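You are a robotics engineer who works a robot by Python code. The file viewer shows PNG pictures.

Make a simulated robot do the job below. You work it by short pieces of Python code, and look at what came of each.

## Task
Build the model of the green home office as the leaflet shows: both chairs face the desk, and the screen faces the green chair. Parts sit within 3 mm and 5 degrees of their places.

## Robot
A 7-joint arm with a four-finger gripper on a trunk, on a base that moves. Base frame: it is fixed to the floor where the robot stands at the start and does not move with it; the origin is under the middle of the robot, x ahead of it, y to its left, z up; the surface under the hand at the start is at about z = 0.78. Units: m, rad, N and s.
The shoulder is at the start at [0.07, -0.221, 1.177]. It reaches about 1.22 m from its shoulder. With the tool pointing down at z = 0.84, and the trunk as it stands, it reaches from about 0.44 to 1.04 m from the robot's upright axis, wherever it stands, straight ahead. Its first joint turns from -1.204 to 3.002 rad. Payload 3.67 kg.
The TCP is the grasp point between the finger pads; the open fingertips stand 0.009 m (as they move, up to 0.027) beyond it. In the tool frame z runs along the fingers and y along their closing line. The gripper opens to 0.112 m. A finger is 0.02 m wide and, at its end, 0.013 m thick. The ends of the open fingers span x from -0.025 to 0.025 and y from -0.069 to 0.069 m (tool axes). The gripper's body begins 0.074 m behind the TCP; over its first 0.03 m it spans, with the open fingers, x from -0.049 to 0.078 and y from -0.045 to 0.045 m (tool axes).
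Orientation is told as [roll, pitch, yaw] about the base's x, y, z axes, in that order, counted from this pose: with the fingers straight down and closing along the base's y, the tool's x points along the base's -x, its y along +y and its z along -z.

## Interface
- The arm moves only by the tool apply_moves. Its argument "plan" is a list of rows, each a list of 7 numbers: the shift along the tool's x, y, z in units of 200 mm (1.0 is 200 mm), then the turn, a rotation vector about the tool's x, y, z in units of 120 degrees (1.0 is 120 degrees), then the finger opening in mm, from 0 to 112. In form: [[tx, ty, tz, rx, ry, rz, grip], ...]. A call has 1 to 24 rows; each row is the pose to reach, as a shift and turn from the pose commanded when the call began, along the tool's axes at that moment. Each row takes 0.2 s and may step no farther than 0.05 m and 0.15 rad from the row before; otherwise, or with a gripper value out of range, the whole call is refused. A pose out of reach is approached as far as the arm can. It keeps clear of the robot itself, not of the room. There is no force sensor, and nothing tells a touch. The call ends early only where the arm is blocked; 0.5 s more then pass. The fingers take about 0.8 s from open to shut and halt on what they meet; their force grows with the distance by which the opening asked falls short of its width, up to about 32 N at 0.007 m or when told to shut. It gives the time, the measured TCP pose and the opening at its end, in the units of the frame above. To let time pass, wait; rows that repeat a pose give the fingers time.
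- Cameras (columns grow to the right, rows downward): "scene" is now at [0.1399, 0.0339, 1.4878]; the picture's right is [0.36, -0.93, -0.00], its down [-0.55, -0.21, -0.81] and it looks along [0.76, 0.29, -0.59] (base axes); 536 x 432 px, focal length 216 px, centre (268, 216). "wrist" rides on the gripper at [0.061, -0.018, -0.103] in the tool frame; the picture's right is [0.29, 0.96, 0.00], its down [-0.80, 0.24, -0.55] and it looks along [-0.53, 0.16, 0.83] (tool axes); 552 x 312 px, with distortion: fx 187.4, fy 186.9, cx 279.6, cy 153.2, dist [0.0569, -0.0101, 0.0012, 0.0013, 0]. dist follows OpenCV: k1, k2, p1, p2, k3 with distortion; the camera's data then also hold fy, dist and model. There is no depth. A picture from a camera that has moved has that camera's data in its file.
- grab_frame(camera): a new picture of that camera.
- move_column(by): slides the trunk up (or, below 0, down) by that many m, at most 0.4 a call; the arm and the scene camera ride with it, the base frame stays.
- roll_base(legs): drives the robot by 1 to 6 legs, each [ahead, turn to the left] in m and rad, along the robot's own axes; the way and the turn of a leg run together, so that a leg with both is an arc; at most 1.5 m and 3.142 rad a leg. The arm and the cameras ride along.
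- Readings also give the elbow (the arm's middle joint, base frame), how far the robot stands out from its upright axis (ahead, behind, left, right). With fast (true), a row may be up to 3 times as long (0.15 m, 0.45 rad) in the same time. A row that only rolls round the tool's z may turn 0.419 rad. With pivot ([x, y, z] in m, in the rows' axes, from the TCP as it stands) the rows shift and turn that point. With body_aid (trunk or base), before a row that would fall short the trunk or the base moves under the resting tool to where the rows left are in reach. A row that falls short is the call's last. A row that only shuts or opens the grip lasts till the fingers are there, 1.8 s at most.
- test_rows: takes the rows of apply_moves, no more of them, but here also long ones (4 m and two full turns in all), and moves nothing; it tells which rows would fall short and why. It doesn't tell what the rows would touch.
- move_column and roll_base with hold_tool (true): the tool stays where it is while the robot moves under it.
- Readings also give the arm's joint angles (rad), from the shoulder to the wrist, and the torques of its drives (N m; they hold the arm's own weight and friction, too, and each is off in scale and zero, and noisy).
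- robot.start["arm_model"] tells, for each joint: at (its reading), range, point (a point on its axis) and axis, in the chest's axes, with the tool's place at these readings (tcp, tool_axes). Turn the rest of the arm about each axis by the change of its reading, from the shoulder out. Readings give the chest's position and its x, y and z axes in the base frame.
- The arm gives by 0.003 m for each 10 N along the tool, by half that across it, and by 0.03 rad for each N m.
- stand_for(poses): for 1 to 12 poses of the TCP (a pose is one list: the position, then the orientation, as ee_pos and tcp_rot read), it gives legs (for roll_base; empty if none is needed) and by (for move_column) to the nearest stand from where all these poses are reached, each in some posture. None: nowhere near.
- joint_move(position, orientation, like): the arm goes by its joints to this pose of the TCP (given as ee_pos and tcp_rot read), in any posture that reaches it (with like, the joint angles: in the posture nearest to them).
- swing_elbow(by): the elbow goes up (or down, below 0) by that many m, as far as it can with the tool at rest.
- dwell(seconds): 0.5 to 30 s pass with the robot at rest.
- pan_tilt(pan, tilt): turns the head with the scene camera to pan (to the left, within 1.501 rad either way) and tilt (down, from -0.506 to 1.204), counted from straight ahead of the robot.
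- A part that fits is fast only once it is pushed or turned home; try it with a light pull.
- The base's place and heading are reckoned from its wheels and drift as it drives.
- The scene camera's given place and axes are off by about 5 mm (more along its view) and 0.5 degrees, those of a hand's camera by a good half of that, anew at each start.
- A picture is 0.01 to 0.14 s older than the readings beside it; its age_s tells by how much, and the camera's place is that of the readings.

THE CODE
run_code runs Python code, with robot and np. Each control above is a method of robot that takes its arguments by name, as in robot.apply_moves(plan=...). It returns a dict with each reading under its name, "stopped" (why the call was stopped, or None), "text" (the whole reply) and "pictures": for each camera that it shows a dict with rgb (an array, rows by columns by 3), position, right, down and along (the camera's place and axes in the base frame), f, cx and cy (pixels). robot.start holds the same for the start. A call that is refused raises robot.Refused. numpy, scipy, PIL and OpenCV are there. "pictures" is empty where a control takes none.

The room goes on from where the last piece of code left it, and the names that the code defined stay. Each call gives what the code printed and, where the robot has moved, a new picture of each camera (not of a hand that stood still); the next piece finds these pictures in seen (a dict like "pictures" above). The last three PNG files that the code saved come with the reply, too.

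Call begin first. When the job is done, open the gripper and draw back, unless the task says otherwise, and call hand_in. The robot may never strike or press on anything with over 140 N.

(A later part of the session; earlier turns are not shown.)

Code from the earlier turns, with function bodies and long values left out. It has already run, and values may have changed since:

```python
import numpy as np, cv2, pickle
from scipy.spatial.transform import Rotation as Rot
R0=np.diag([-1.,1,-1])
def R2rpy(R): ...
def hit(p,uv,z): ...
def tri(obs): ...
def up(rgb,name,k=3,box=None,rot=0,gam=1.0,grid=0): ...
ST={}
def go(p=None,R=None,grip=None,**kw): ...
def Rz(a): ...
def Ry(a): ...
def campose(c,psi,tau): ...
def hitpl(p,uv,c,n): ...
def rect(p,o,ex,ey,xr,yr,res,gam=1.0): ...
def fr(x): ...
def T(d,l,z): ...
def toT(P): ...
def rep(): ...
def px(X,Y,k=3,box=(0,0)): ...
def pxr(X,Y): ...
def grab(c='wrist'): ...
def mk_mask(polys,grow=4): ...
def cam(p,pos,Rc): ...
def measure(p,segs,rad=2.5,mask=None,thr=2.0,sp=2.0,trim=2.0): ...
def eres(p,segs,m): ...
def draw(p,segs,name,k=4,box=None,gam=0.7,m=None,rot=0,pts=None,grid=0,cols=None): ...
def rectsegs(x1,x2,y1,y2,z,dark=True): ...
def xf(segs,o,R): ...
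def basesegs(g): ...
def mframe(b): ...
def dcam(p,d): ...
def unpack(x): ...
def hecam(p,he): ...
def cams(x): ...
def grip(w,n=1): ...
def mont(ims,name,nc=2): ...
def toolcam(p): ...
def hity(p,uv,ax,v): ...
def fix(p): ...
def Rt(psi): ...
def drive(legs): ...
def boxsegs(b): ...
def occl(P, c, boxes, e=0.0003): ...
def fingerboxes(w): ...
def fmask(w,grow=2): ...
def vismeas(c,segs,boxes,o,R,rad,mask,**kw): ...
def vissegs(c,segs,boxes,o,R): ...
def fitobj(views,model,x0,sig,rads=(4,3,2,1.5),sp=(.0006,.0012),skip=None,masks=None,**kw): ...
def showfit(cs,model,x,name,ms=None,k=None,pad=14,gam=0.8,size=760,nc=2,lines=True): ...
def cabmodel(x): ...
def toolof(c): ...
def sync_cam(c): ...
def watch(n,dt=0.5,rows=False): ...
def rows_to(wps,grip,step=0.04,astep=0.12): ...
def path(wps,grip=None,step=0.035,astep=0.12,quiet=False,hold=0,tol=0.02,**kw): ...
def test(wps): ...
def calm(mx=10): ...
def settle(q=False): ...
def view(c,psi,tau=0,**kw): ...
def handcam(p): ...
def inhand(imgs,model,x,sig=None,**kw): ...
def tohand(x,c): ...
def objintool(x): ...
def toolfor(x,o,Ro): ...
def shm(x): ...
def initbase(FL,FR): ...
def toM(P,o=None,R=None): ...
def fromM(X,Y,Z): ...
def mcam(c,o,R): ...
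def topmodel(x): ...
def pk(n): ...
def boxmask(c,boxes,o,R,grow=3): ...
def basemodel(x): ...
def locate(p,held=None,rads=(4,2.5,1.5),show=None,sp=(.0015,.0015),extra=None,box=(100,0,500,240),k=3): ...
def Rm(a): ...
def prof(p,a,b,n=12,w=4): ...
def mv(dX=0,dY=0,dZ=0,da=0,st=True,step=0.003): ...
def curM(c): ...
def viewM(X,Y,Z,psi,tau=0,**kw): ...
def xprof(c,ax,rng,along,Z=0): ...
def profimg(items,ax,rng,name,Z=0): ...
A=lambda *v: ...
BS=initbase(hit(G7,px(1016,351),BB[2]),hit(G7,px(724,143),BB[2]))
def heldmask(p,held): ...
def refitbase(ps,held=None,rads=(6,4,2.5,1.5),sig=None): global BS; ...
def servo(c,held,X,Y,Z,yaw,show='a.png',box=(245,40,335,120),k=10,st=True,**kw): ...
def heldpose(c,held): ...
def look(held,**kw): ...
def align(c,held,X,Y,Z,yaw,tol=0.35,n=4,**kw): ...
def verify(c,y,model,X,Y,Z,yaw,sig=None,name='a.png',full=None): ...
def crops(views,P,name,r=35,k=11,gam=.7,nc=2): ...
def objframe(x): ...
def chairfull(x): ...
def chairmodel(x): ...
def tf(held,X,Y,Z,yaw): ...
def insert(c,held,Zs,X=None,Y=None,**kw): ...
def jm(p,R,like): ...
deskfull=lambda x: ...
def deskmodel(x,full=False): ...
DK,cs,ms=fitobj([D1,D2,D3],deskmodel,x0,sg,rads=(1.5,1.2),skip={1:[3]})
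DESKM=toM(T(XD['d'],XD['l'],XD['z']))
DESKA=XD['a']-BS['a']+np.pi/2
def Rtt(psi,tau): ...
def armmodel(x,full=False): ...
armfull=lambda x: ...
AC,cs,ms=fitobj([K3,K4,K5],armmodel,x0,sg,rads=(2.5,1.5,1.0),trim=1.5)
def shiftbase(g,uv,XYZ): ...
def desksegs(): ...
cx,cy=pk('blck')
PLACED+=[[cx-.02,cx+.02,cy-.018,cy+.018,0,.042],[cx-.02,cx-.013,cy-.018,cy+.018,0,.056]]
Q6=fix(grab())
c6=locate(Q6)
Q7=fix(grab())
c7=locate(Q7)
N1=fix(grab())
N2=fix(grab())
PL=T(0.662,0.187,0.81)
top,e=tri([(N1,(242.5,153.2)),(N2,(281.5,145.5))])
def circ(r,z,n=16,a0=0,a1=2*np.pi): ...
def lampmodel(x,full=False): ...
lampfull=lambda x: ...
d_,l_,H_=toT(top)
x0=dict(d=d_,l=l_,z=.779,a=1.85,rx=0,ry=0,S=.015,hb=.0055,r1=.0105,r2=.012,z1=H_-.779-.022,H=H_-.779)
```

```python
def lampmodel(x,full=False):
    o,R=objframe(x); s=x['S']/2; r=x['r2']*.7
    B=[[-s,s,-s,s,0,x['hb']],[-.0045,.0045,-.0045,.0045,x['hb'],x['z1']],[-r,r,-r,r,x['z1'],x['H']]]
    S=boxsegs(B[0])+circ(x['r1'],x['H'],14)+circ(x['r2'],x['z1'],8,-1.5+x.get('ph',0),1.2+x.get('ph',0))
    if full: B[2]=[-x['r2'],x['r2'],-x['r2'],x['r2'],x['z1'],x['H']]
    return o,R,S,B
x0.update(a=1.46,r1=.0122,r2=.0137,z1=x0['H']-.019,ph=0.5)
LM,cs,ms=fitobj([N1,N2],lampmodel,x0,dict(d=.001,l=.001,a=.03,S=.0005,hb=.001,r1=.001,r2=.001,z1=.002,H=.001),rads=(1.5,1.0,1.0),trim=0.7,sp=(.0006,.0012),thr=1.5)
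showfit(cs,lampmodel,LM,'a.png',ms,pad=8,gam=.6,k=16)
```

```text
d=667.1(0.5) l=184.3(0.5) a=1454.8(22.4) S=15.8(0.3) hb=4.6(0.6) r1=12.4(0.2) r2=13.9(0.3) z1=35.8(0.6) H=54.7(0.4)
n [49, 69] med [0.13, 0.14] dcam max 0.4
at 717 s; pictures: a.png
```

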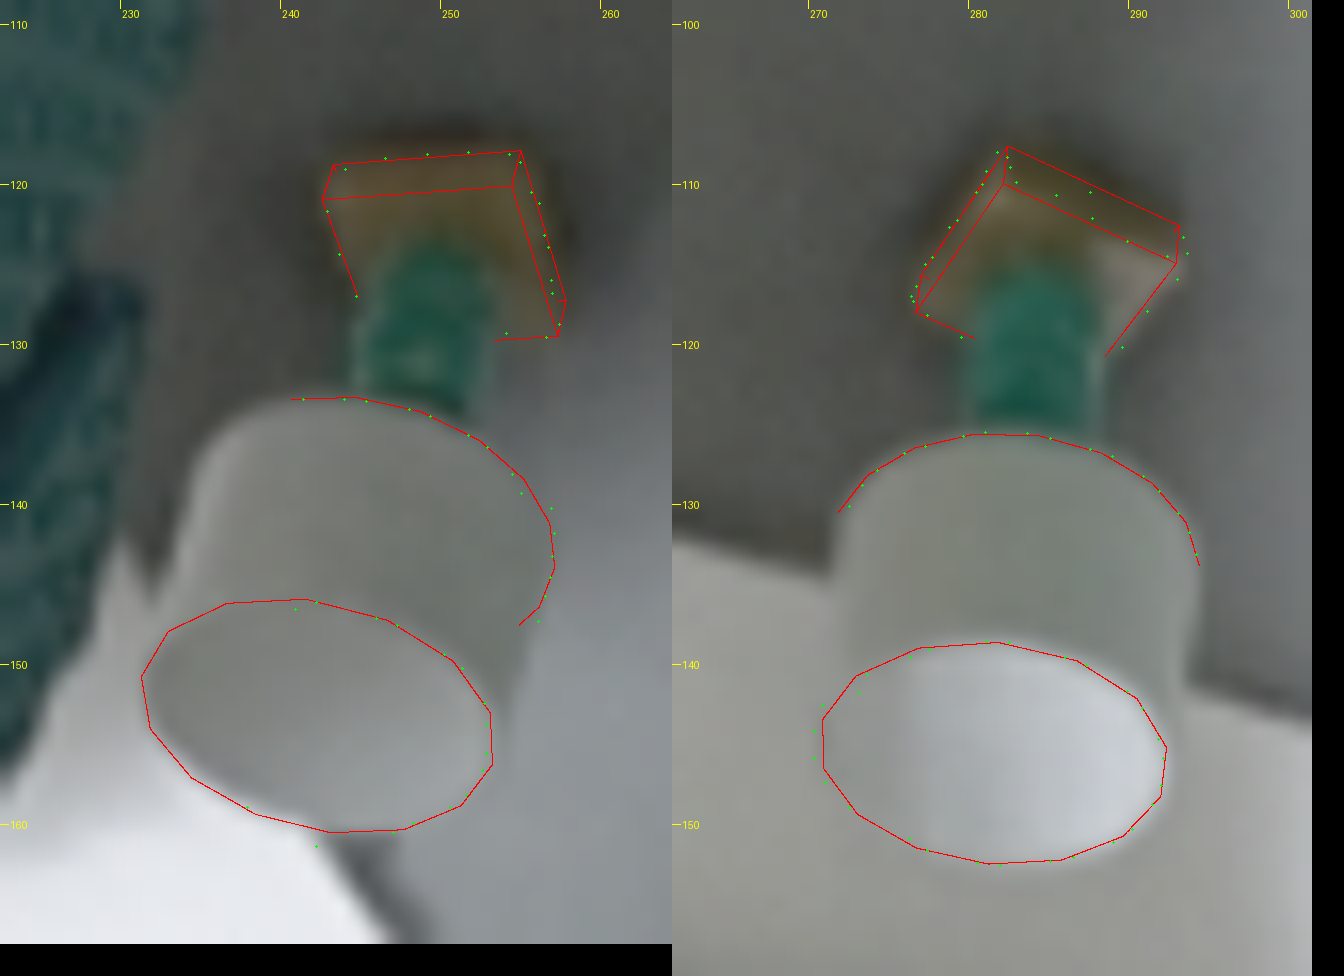

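```python
RG25=Rz(np.pi)@Ry(-np.radians(25))@R0; PG3=np.array([-.0094,0,.0574])
sync_cam(cs[1]); o,R=objframe(LM)
go(o+R@(PG3+[.022,0,.035]),R@RG25,grip=46,step=0.015); settle(); N3=fix(grab())
LM['ph']=0.15
X2,cs,ms=fitobj([N2,N3],lampmodel,LM,dict(d=.001,l=.001,a=.03,S=.0003,hb=.0005,r1=.0003,r2=.0003,z1=.001,H=.0005),rads=(2,1.2,1.0),trim=0.7,thr=1.5)
LM=X2; sync_cam(cs[1]); o,R=objframe(LM)
go(o+R@PG3,R@RG25,step=0.008); settle(); N4=fix(grab())
X2,cs,ms=fitobj([N4],lampmodel,LM,dict(d=.002,l=.002,z=.001,a=.02),rads=(3,2,1.2),trim=0.7,thr=1.5)
tp,tR=toolof(cs[0]); o,R=objframe(X2); print('tcp in lamp',(tp-o)@R*1000, Rot.from_matrix(R.T@tR@RG25.T).as_rotvec())
showfit(cs,lampmodel,X2,'a.png',ms,pad=30,size=1000,gam=.6)
```

```text
resync mm [ 0.6 -1.4 -0.3] [ 0.0024 -0.006   0.0062]
t 719.0 T [0.6675 0.1965 0.8711] err [-1.1 -0.3 -0.3] rpy [0.001, -0.432, -1.299] rerr [0.004 0.    0.   ] w 0.0463 elbT [0.39 0.42 1.44] q [ 1.74  0.03 -0.72  2.05  1.19 -0.67  1.68]
t 723.1 T [0.6674 0.1965 0.8711] err [-1.2 -0.3 -0.3] rpy [0.001, -0.432, -1.299] rerr [0.004 0.    0.   ] w 0.0463 elbT [0.39 0.42 1.44] q [ 1.74  0.03 -0.72  2.05  1.19 -0.67  1.68]
d=666.5(0.4) l=184.5(0.5) a=1445.0(14.6) S=16.2(0.2) hb=4.6(0.3) r1=12.4(0.1) r2=13.8(0.2) z1=35.8(0.4) H=54.9(0.3)
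n [67, 96] med [0.1, 0.13] dcam max 0.9
resync mm [-0.5  0.8  0.2] [ 0.0039  0.0007 -0.    ]
t 725.4 T [0.6653 0.1746 0.8369] err [-0.1 -0.6  0.5] rpy [-0.004, -0.439, -1.305] rerr [-0.004  0.003  0.002] w 0.0463 elbT [0.41 0.42 1.41] q [ 1.7   0.08 -0.66  2.04  1.24 -0.61  1.64]
t 729.4 T [0.6655 0.1746 0.8369] err [ 0.2 -0.5  0.5] rpy [-0.004, -0.439, -1.305] rerr [-0.004  0.003  0.002] w 0.0463 elbT [0.41 0.42 1.41] q [ 1.7   0.08 -0.66  2.04  1.24 -0.61  1.64]
d=665.5(0.6) l=185.0(0.6) z=779.8(0.5) a=1446.9(10.9)
n [126] med [0.15] dcam max 0.5
tcp in lamp [-10.3886  -1.4635  56.442 ] [0.0035 0.0035 0.0004]
at 729 s; pictures: scene, wrist, a.png
```

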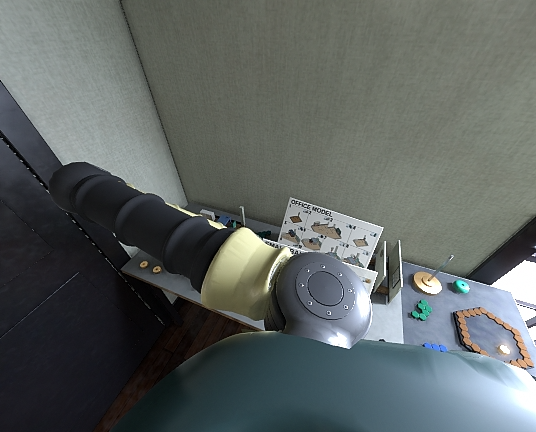

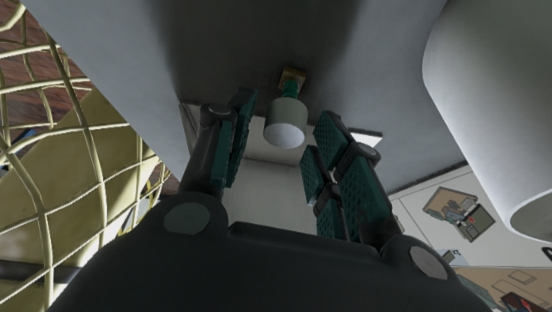

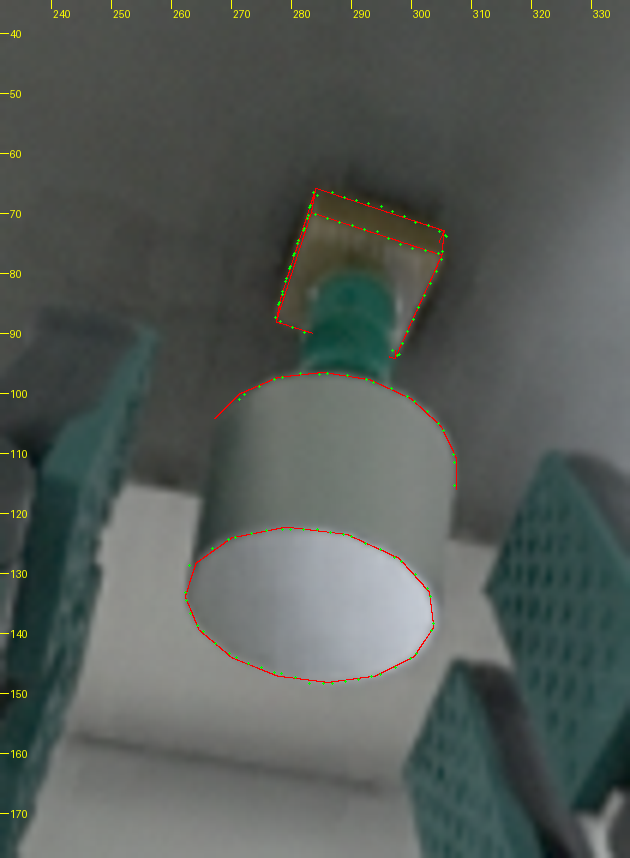

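```python
for i in range(3):
    e=np.array([-.0094,.0005,.057])-(tp-o)@R
    if abs(e[1])<.0004: break
    go(ST['cp']+R@e,step=0.003,quiet=True); calm(); N4=fix(grab())
    X2,cs,ms=fitobj([N4],lampmodel,X2,dict(d=.002,l=.002,z=.001,a=.02),rads=(3,2,1.2),trim=0.7,thr=1.5)
    tp,tR=toolof(cs[0]); o,R=objframe(X2); print('tcp in lamp',(tp-o)@R*1000)
y=tohand(X2,cs[0])
for w in (38,33,29,25,0): grip(w)
N5=fix(grab())
go(ST['cp']+R@[.004,0,.012],step=0.004); calm(); N6=fix(grab())
mont([draw(g,[],None,5,(235,50,335,170),gam=.6,grid=10) for g in (N4,N5,N6)],'a.png',3)
```

```text
d=666.2(0.6) l=185.0(0.6) z=780.4(0.5) a=1449.5(11.5)
n [121] med [0.17] dcam max 0.4
tcp in lamp [-10.0215   0.8838  57.1267]
grip 38 -> 0.0383 None
grip 33 -> 0.0332 None
grip 29 -> 0.0292 None
grip 25 -> 0.0267 None
grip 0 -> 0.0267 None
t 737.0 T [0.664  0.1795 0.848 ] err [-0.  -0.8 -1. ] rpy [-0.006, -0.442, -1.307] rerr [-0.007  0.004 -0.001] w 0.0267 elbT [0.41 0.42 1.42] q [ 1.72  0.07 -0.68  2.05  1.22 -0.62  1.66]
at 739 s; pictures: scene, wrist, a.png
```

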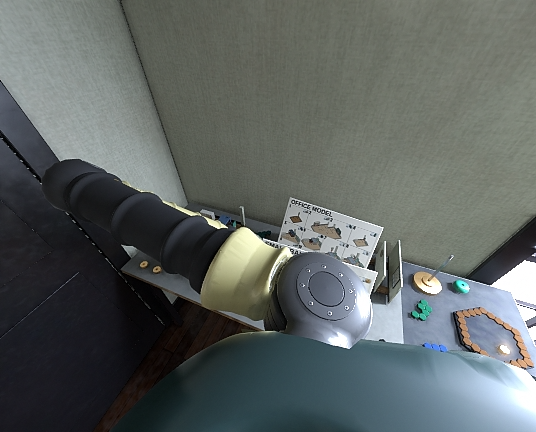

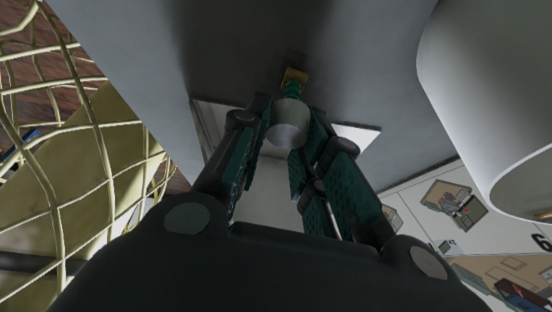

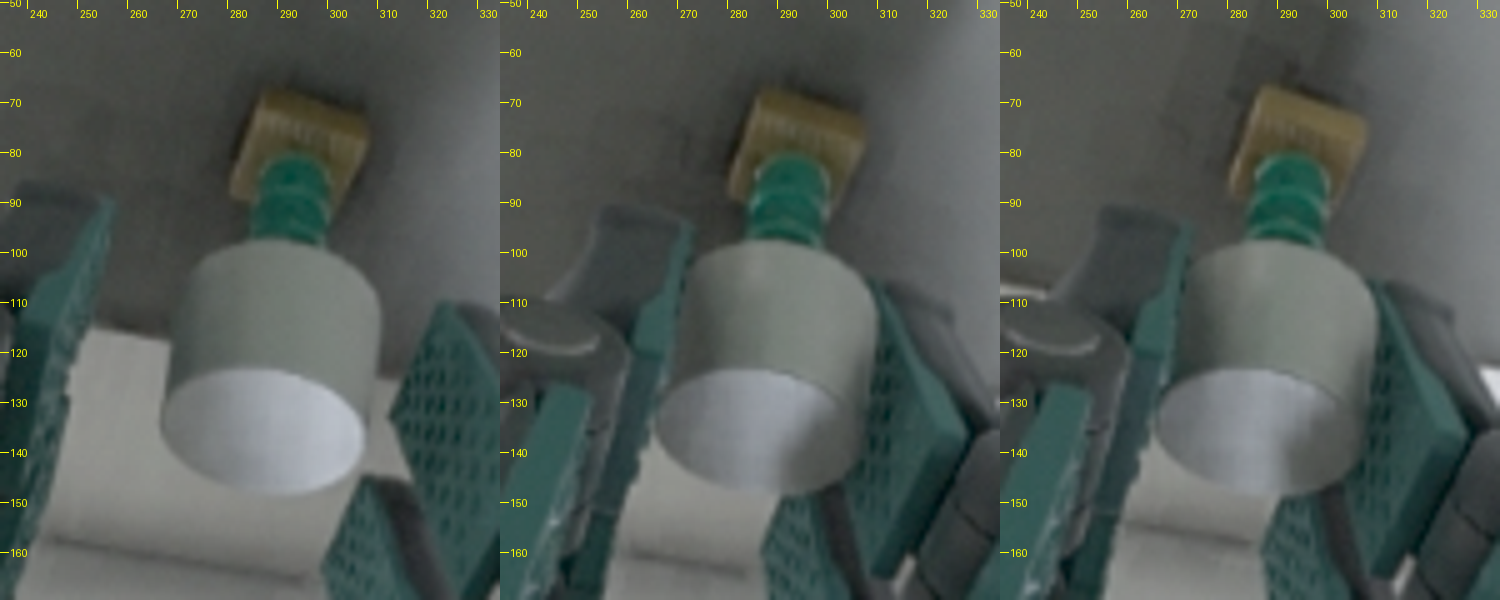

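```python
g=fix(grab()); N7=g
s=robot.grab_frame(camera='scene')['pictures']['scene']
up(s['rgb'],'b.png',k=2,gam=0.8); up(g['rgb'],'c.png',k=2,gam=0.8)
YL,cs,ms=inhand([N6,N7],lampmodel,y,trim=0.7,thr=1.5)
showfit(cs,lampmodel,YL,'a.png',ms,pad=25)
print(objintool(YL), ST['w'])
```

```text
d=-33.7(0.1) l=0.4(0.1) z=-46.0(0.4) a=-3146.0(6.8) rx=-4.4(3.7) ry=-444.2(3.3)
n [85, 85] med [0.22, 0.22] dcam max 0.0
(array([0.0337, 0.0004, 0.046 ]), array([[ 0.9029,  0.0063, -0.4297],
       [ 0.004 , -1.    , -0.0063],
       [-0.4297,  0.004 , -0.9029]])) 0.0267
at 739 s; pictures: b.png, c.png, a.png
```

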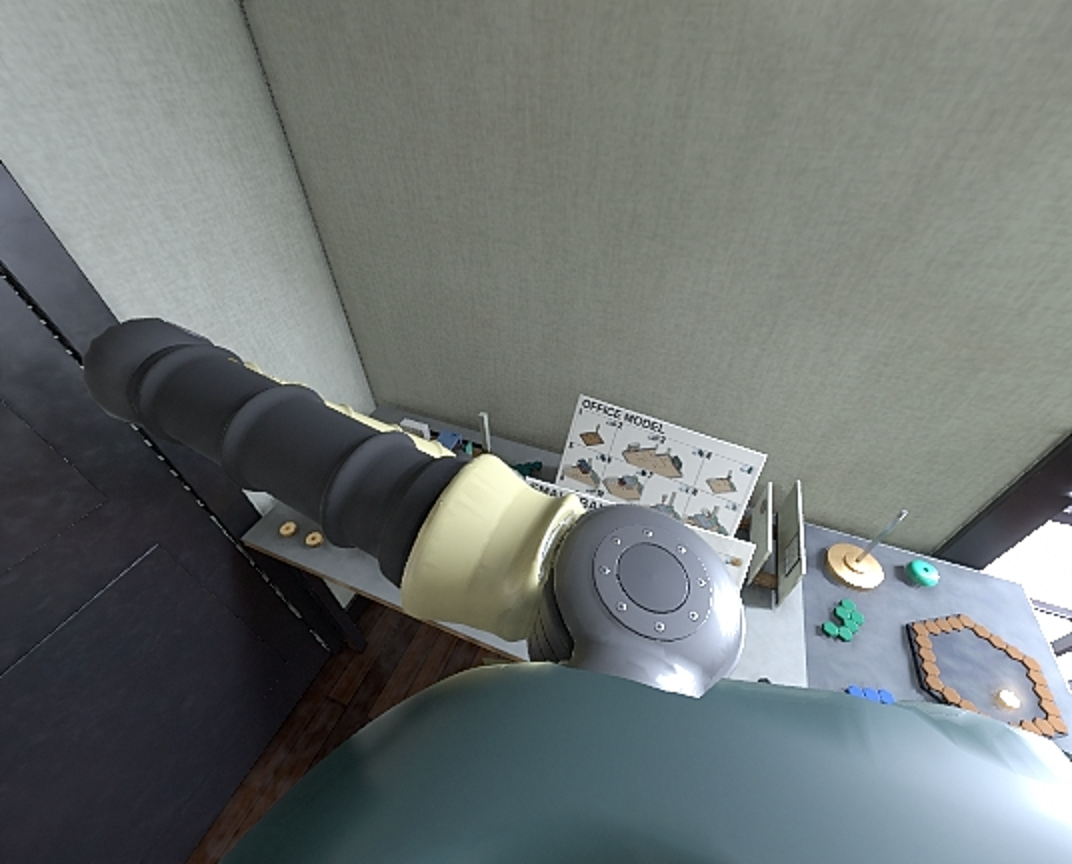

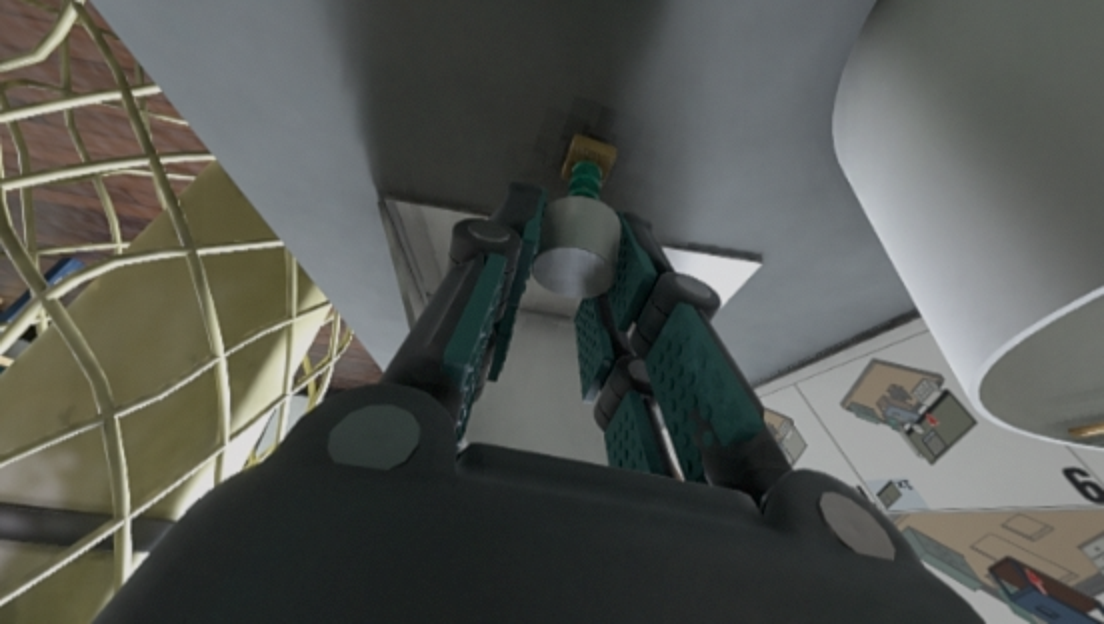

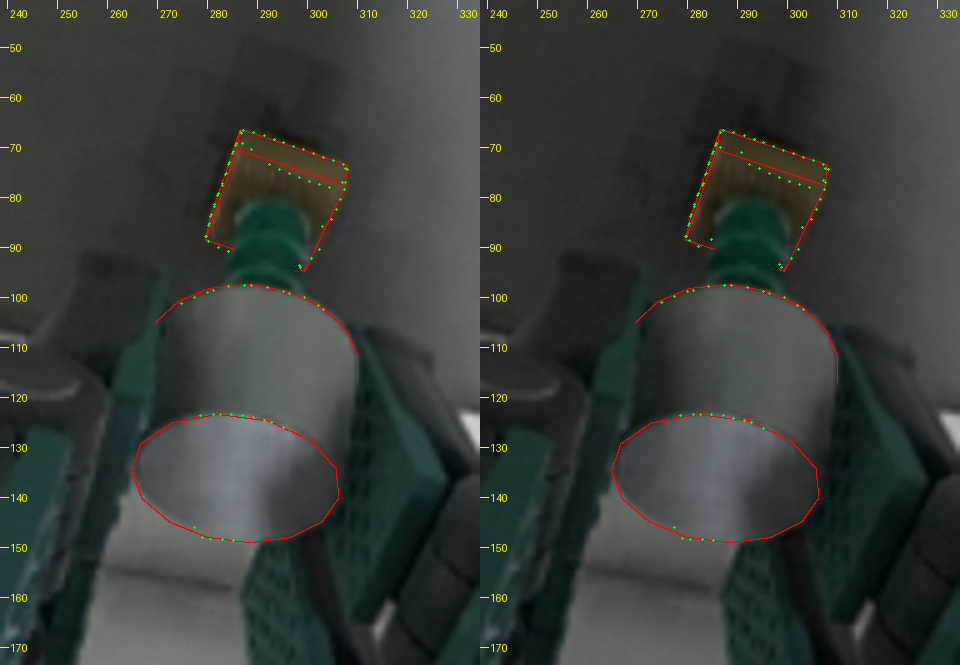

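```python
y2=dict(y); y2['S']=0.0157
YL,cs,ms=inhand([N6,N7],lampmodel,y2,sig=dict(d=.002,l=.001,z=.0005,a=.01,rx=.005,ry=.01,S=.001,hb=.001,r1=.001,r2=.001,H=.001,z1=.001),trim=0.7,thr=1.5)
held=(lampfull,YL)
LS=DESKM+Rz(DESKA)@np.array([(DK['a1']+DK['a2'])/2,(DK['a3']+DK['a4'])/2,DK['H']]); print('seat',LS)
LY=DESKA-np.pi
p0=toT(ST['cp'])
path([(T(p0[0]-0.005,p0[1]+0.015,p0[2]+0.05),None),(T(p0[0]-0.01,p0[1]+0.06,1.02),None)],step=0.025)
assert ST['w']>0.025
pH,RH=tf(held,LS[0],LS[1],LS[2]+0.07,LY); print(toT(pH),R2rpy(RH))
test([(T(0.70,0.40,1.04),Rtt(-0.8,25)),(T(0.80,0.46,1.04),RH),(pH,RH),tf(held,*LS,LY)])
```

```text
d=-33.3(0.2) l=0.8(0.1) z=-47.4(0.5) a=-3145.2(6.9) rx=-5.9(3.8) ry=-442.6(8.3) S=17.0(0.2) hb=2.4(0.5) r1=12.6(0.2) r2=13.6(0.5) z1=35.6(0.7) H=55.2(0.4)
n [70, 70] med [0.16, 0.14] dcam max 0.0
seat [0.1827 0.1809 0.0517]
t 742.0 T [0.6528 0.2392 1.0179] err [-1.2 -1.1 -2.1] rpy [-0.006, -0.442, -1.307] rerr [-0.007  0.004 -0.001] w 0.0267 elbT [0.31 0.39 1.54] q [ 1.94 -0.13 -0.88  2.13  0.99 -0.88  1.82]
[0.9389 0.4652 0.9826] [-0.0083 -0.4426  0.4243]
every row is in reach
at 742 s; pictures: scene, wrist
```

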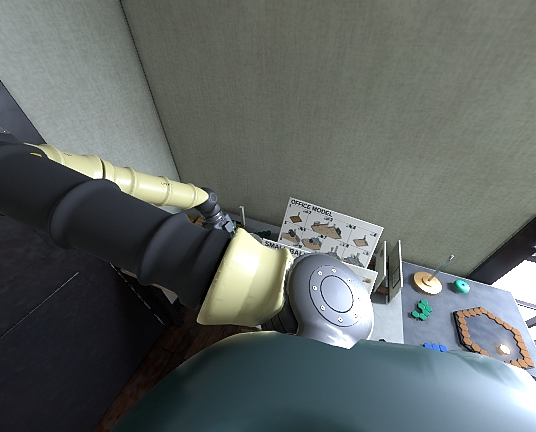

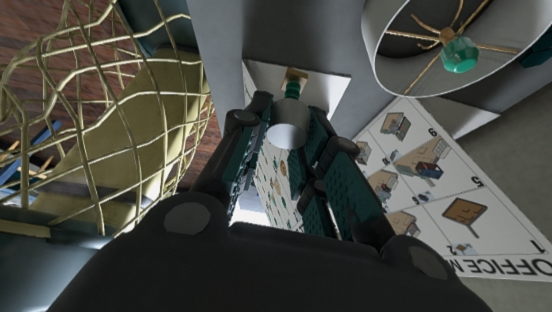

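```python
N8=fix(grab())
path([(T(0.70,0.40,1.04),Rtt(-0.8,25)),(T(0.80,0.46,1.04),RH)],quiet=True); assert ST['w']>0.025
calm(); N9=fix(grab())
go(pH+[0,0,0.02],RH); assert ST['w']>0.025
calm(); N10=fix(grab())
c=locate(N10,held,show='b.png',box=(100,0,500,240),k=3)
mont([draw(v,[],None,8,(260,55,320,155),0.7,grid=10) for v in (N8,N9,N10)],'a.png',3)
```

```text
t 750.6 T [0.9411 0.4638 0.9994] err [ 2.2 -1.4 -3.2] rpy [-0.013, -0.44, 0.424] rerr [-0.005  0.001 -0.002] w 0.0267 elbT [0.54 0.36 1.56] q [ 2.02  0.33 -0.7   1.57  0.46 -0.27  0.6 ]

n [235] med [0.11] dcam max 1.6
held part in model: mm [183.92 181.02 137.81] ypr [-1.5807 -0.0014  0.0021]
at 752 s; pictures: scene, wrist, b.png, a.png
```

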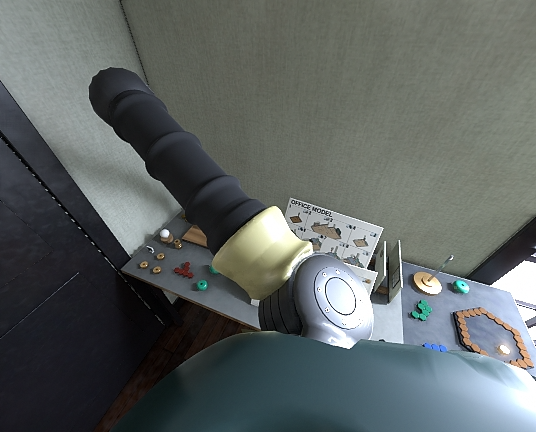

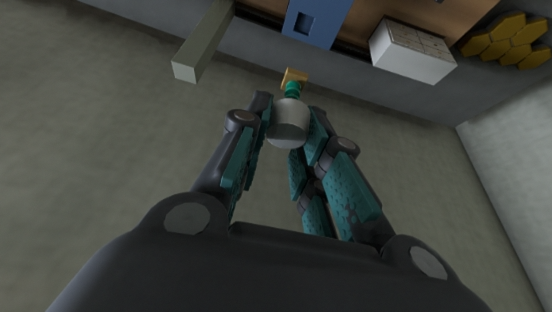

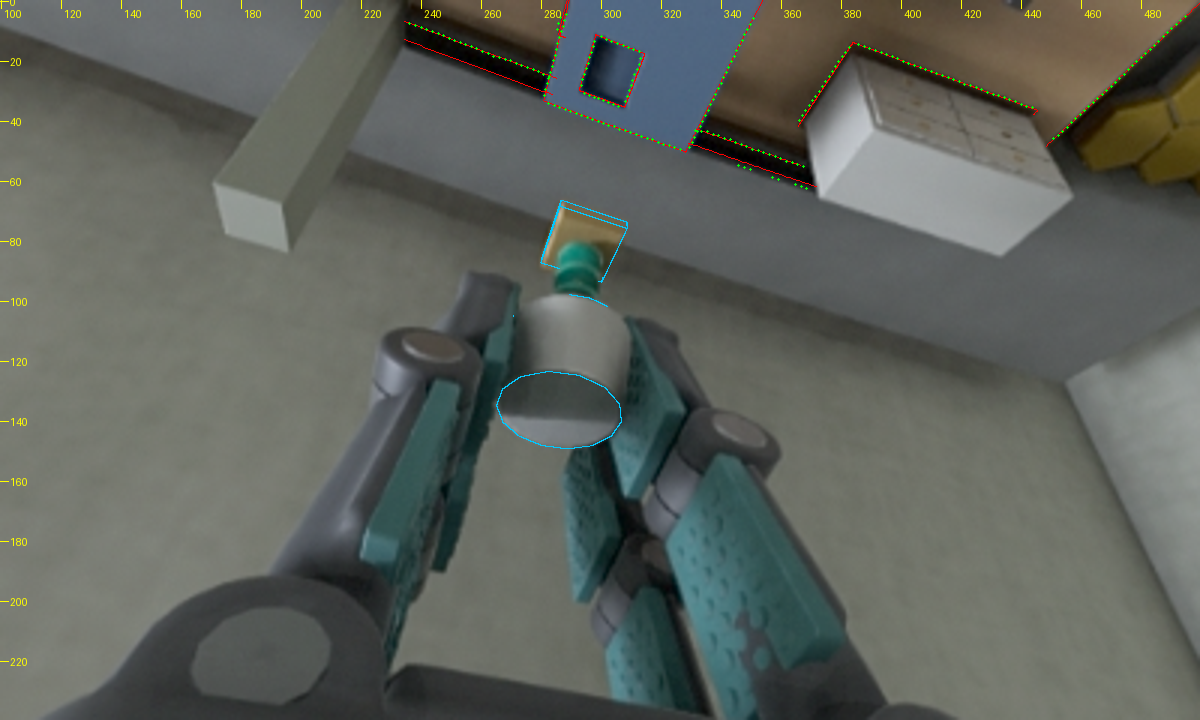

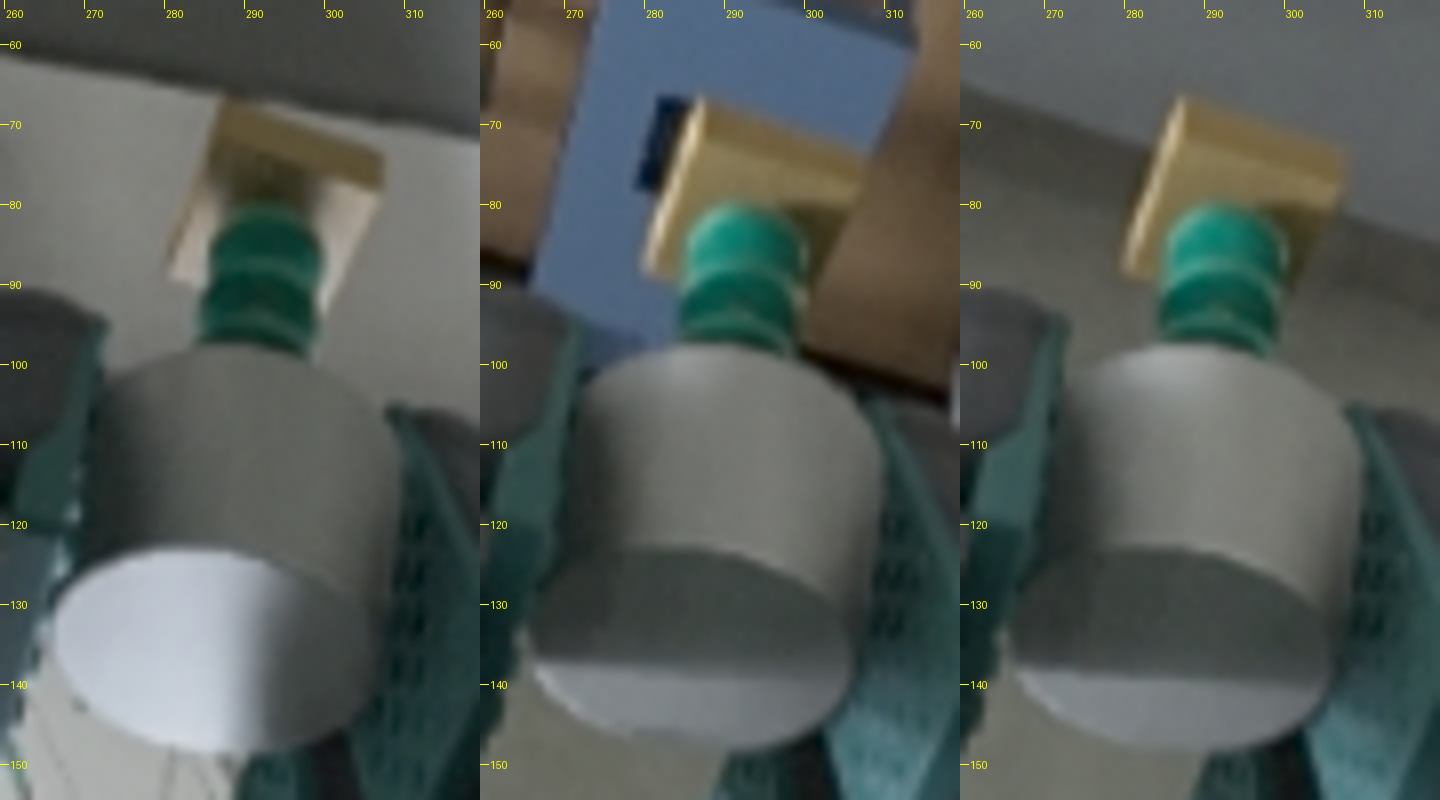

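```python
y2=dict(y); y2['S']=0.0155; y2['hb']=0.007; y2['l']=0.0005
YL,cs,ms=inhand([N8,N9,N10,N6],lampmodel,y2,sig=dict(d=.002,l=.001,z=.0005,a=.01,rx=.005,ry=.01,S=.001,hb=.001,r1=.001,r2=.001,H=.001,z1=.001),trim=0.7,thr=1.5,rads=(2,1.5,1.2))
showfit(cs,lampmodel,YL,'a.png',ms,pad=8,nc=4,k=7)
held=(lampfull,YL)
```

```text
d=-33.5(0.1) l=0.5(0.1) z=-47.4(0.5) a=-3145.8(5.7) rx=-0.8(3.3) ry=-441.3(7.6) S=16.2(0.1) hb=5.4(0.2) r1=12.6(0.2) r2=13.5(0.4) z1=35.9(0.6) H=55.2(0.3)
n [78, 82, 86, 84] med [0.25, 0.17, 0.12, 0.24] dcam max 0.0
at 752 s; pictures: a.png
```

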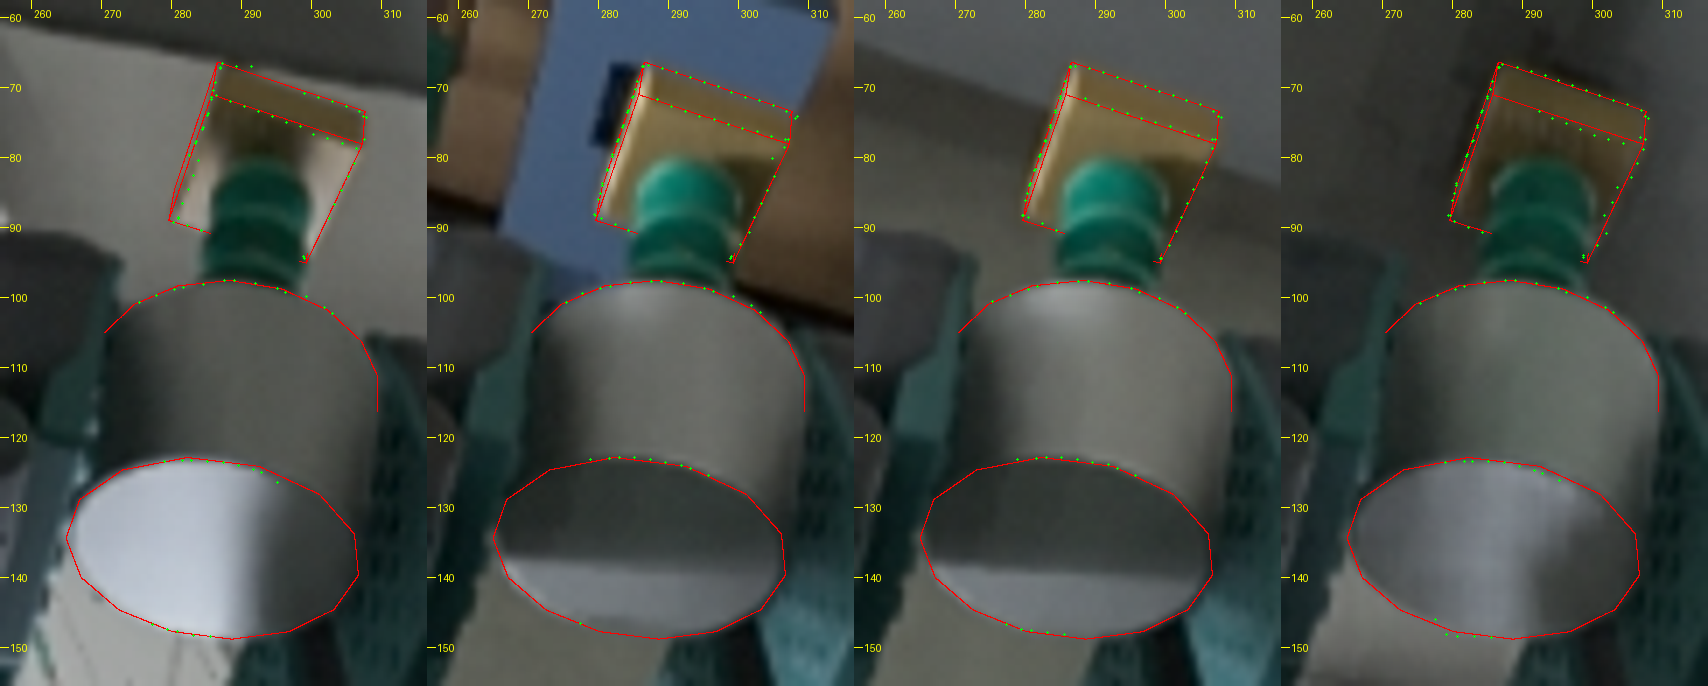

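```python
c=locate(N10,held)
c=servo(c,held,LS[0],LS[1],LS[2]+0.03,LY,box=(255,10,335,110),k=9); assert ST['w']>0.025
N11=ST['img']; c11=c
def seatmodel(x):
    o=fromM(x['X'],x['Y'],x['Z']); R=Rm(x['a'])
    return o,R,rectsegs(-x['sx']/2,x['sx']/2,-x['sy']/2,x['sy']/2,0,dark=False),[]
xs,cs,ms=fitobj([c],seatmodel,dict(X=LS[0],Y=LS[1],Z=LS[2],a=LY+np.pi/2,sx=.0168,sy=.0168),dict(X=.001,Y=.001,sx=.001,sy=.001),sp=(1e-6,1e-6),rads=(2,1.5),masks=[heldmask(N11,held)])
showfit(cs,seatmodel,xs,'b.png',ms)
```

```text
n [235] med [0.11] dcam max 1.6
held part in model: mm [184.29 180.81 137.71] ypr [-1.5812 -0.0001  0.007 ]
resync mm [ 0.2 -1.1 -3.9] [-0.0025  0.0004 -0.0047]
t 758.8 T [0.9409 0.4642 0.9432] err [ 1.7 -1.1  0.5] rpy [-0.003, -0.438, 0.429] rerr [-0.001  0.003  0.006] w 0.0267 elbT [0.56 0.36 1.52] q [ 1.94  0.37 -0.65  1.53  0.47 -0.22  0.6 ]

n [318] med [0.12] dcam max 1.2
held part in model: mm [182.68 180.97  81.33] ypr [-1.5717 -0.0042 -0.0018]
X=183.0(0.1) Y=181.1(0.5) sx=15.7(0.2) sy=16.7(0.9)
n [28] med [0.07] dcam max 0.0
at 759 s; pictures: scene, wrist, a.png, b.png
```

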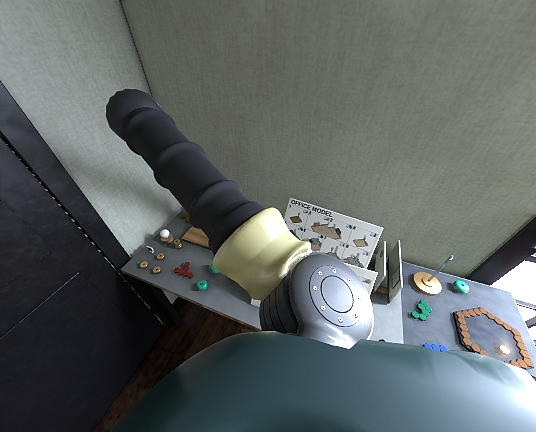

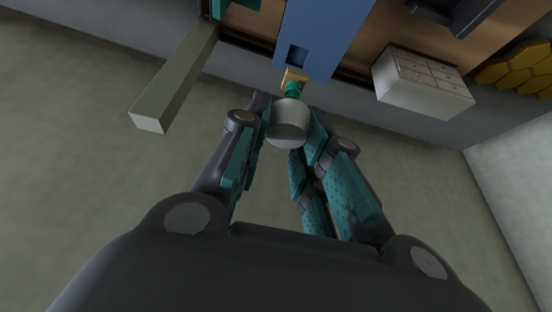

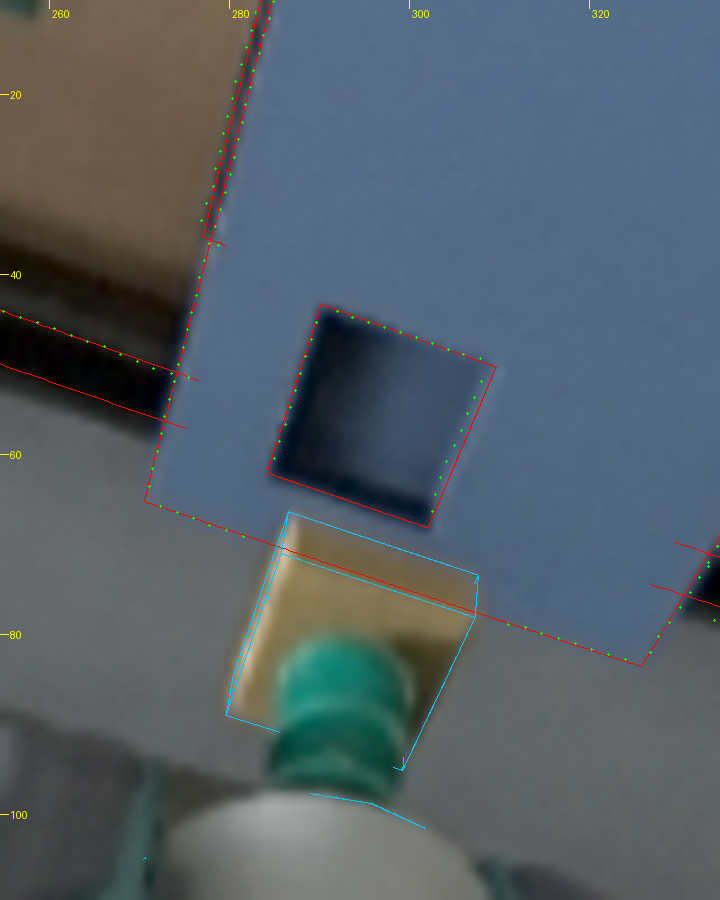

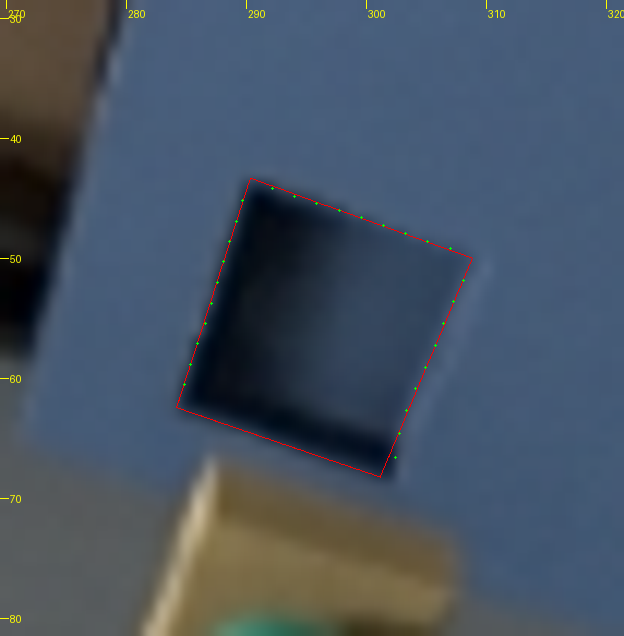

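```python
LS=np.array([0.1826,0.1810,0.0517])
c=servo(c11,held,LS[0],LS[1],LS[2]+0.012,LY,box=(265,35,325,110),k=11); assert ST['w']>0.025
mv(0,0,-8); c=look(held,box=(265,35,325,110),k=11)
c=align(c,held,LS[0],LS[1],LS[2]+0.003,LY,tol=0.25,box=(265,45,325,110),k=12)
print(ST['r']['joint torques'])
```

```text
resync mm [ 0.3  0.  -0.4] [-0.0001  0.0046  0.0043]
t 762.7 T [0.9385 0.465  0.9273] err [-0.8 -0.5  2.6] rpy [-0.007, -0.447, 0.423] rerr [-0.001 -0.007 -0.001] w 0.0267 elbT [0.56 0.37 1.5 ] q [ 1.9   0.37 -0.64  1.51  0.48 -0.21  0.61]

n [317] med [0.12] dcam max 1.3
held part in model: mm [182.23 181.23  65.64] ypr [-1.5803  0.0063  0.0035]
t 765.8 T [0.9398 0.4653 0.9205] err [ 0.5 -0.2  3.8] rpy [-0.007, -0.447, 0.423] rerr [-0.001 -0.007 -0.001] w 0.0267 elbT [0.56 0.37 1.5 ] q [ 1.89  0.37 -0.63  1.5   0.48 -0.21  0.62]

n [334] med [0.15] dcam max 1.3
held part in model: mm [182.37 181.04  57.52] ypr [-1.5801  0.0058  0.0036]
t 768.2 T [0.9406 0.4657 0.9163] err [1.3 0.4 2.4] rpy [-0.009, -0.445, 0.432] rerr [-0.003 -0.006  0.003] w 0.0267 elbT [0.56 0.37 1.49] q [ 1.89  0.38 -0.63  1.5   0.48 -0.2   0.61]

n [338] med [0.14] dcam max 1.5
held part in model: mm [182.34 181.3   54.13] ypr [-1.5717  0.0055  0.0046]
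t 770.4 T [0.9396 0.4634 0.9175] err [ 0.6 -1.6  3. ] rpy [-0.01, -0.444, 0.422] rerr [-0.005 -0.005 -0.003] w 0.0267 elbT [0.56 0.37 1.5 ] q [ 1.89  0.37 -0.63  1.5   0.48 -0.21  0.62]

n [336] med [0.12] dcam max 1.8
held part in model: mm [183.24 181.36  55.27] ypr [-1.5808  0.0052  0.0049]
t 772.6 T [0.9389 0.4643 0.9167] err [ 0.3 -1.3  2.8] rpy [-0.011, -0.446, 0.432] rerr [-0.005 -0.007  0.001] w 0.0267 elbT [0.56 0.37 1.49] q [ 1.89  0.38 -0.63  1.5   0.48 -0.2   0.61]

n [341] med [0.15] dcam max 1.8
held part in model: mm [182.46 180.75  54.26] ypr [-1.5716  0.0046  0.0049]
t 774.9 T [0.9395 0.4647 0.9167] err [ 0.7 -0.8  2.4] rpy [-0.009, -0.444, 0.423] rerr [-0.004 -0.005 -0.002] w 0.0267 elbT [0.56 0.37 1.5 ] q [ 1.88  0.37 -0.63  1.5   0.48 -0.21  0.62]

n [334] med [0.13] dcam max 1.0
held part in model: mm [182.36 180.95  54.4 ] ypr [-1.5808  0.0034  0.005 ]
[43.28, -10.81, -10.45, -9.1, 0.13, 0.92, -0.01]
at 775 s; pictures: scene, wrist, a.png
```

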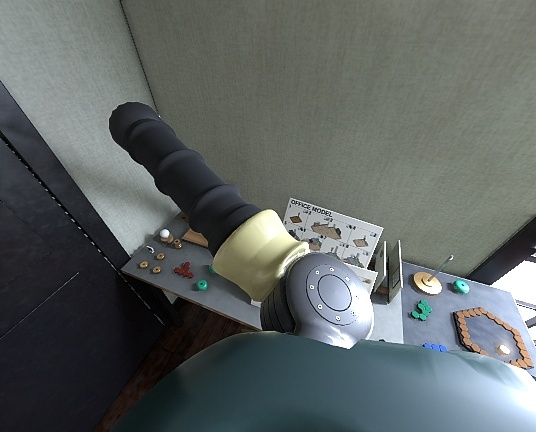

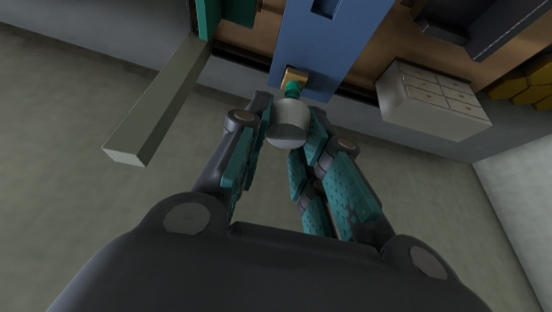

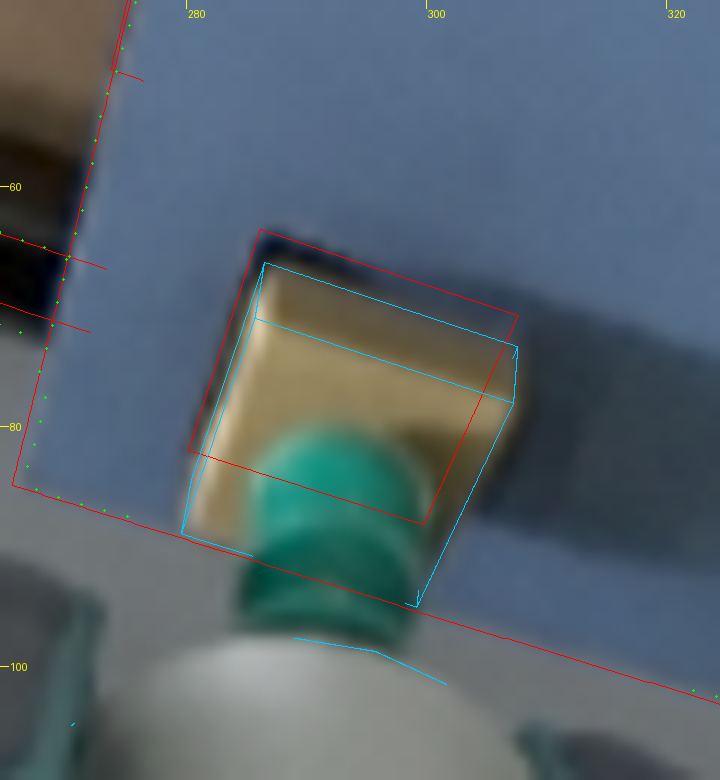

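```python
KW=dict(box=(265,45,325,110),k=12)
c=insert(c,held,(52.3,50.0),X=LS[0],Y=LS[1],**KW)
YL2,cs,ms=inhand([ST['img']],lampmodel,YL,trim=0.7,thr=1.5,rads=(2,1.5,1.2))
```

```text
t 777.2 T [0.94   0.4637 0.9149] err [ 1.1 -1.5  2.7] rpy [-0.009, -0.444, 0.423] rerr [-0.004 -0.005 -0.002] w 0.0267 elbT [0.56 0.37 1.49] q [ 1.88  0.38 -0.63  1.5   0.48 -0.21  0.62]
   torques [42.1, -10.65, -10.72, -7.83, 0.17, 1.08, -0.09]

n [350] med [0.16] dcam max 1.4
held part in model: mm [183.32 181.11  52.36] ypr [-1.5805  0.0036  0.0048]
t 779.8 T [0.9406 0.4657 0.9138] err [ 1.9 -0.   3.9] rpy [-0.009, -0.444, 0.423] rerr [-0.004 -0.005 -0.002] w 0.0267 elbT [0.56 0.37 1.49] q [ 1.88  0.37 -0.63  1.5   0.48 -0.21  0.62]
   torques [42.87, -12.04, -10.47, -7.74, 0.22, 1.05, 0.0]

n [326] med [0.13] dcam max 1.1
held part in model: mm [182.46 180.85  50.61] ypr [-1.5807  0.0034  0.0055]
d=-33.8(0.1) l=0.5(0.1) z=-47.3(0.5) a=-3146.9(7.4) rx=-1.4(4.1) ry=-446.7(3.8)
n [86] med [0.16] dcam max 0.0
at 780 s; pictures: scene, wrist, a.png
```

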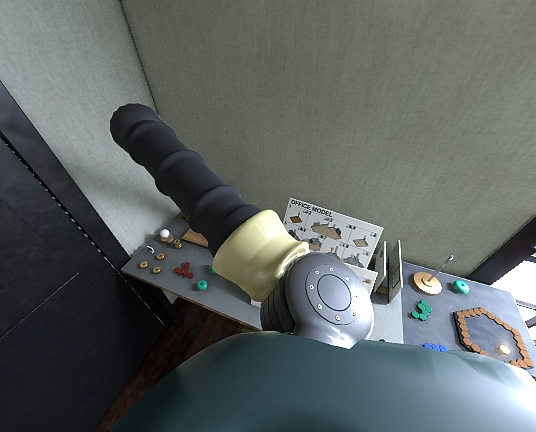

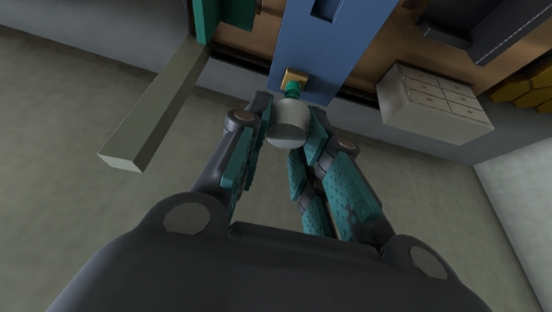

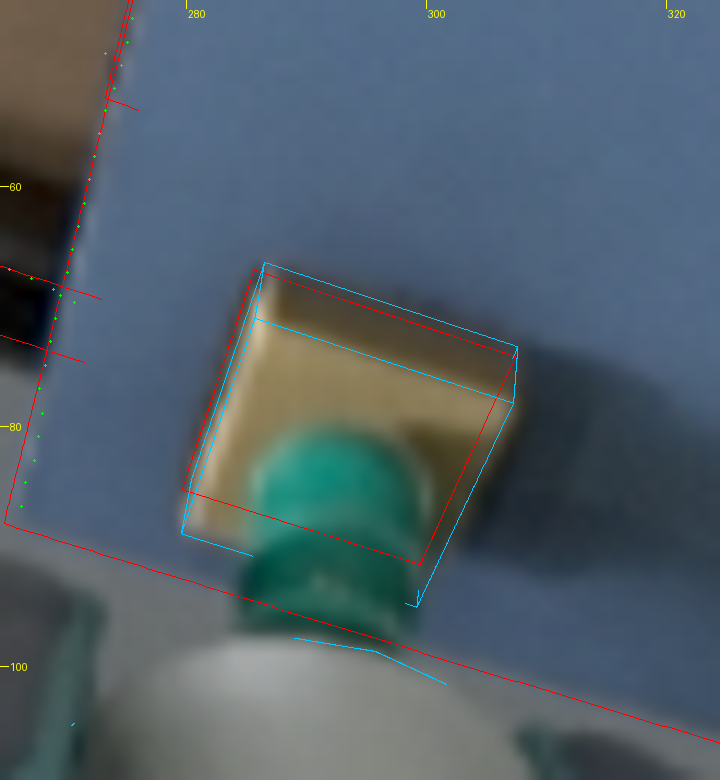

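```python
N12=ST['img']
c=insert(c,held,(48.6,),X=LS[0],Y=LS[1],**KW); N13=ST['img']
YL2,cs,ms=inhand([ST['img']],lampmodel,YL,trim=0.7,thr=1.5,rads=(2,1.5,1.2))
mont([draw(v,[],None,8,(260,55,320,155),0.7,grid=10) for v in (N11,N12,N13)],'b.png',3)
```

```text
t 782.1 T [0.9409 0.4661 0.9135] err [2.  0.5 5.6] rpy [-0.011, -0.443, 0.422] rerr [-0.006 -0.005 -0.004] w 0.0267 elbT [0.56 0.37 1.49] q [ 1.88  0.38 -0.63  1.49  0.48 -0.21  0.62]
   torques [41.27, -9.64, -8.41, -6.02, 0.27, 0.54, -0.05]

n [324] med [0.12] dcam max 1.4
held part in model: mm [182.25 181.12  50.35] ypr [-1.5806  0.003   0.0056]
resisted
d=-33.9(0.1) l=0.5(0.1) z=-47.1(0.5) a=-3148.1(7.3) rx=-1.9(4.1) ry=-449.9(3.7)
n [86] med [0.12] dcam max 0.0
at 782 s; pictures: scene, wrist, a.png, b.png
```

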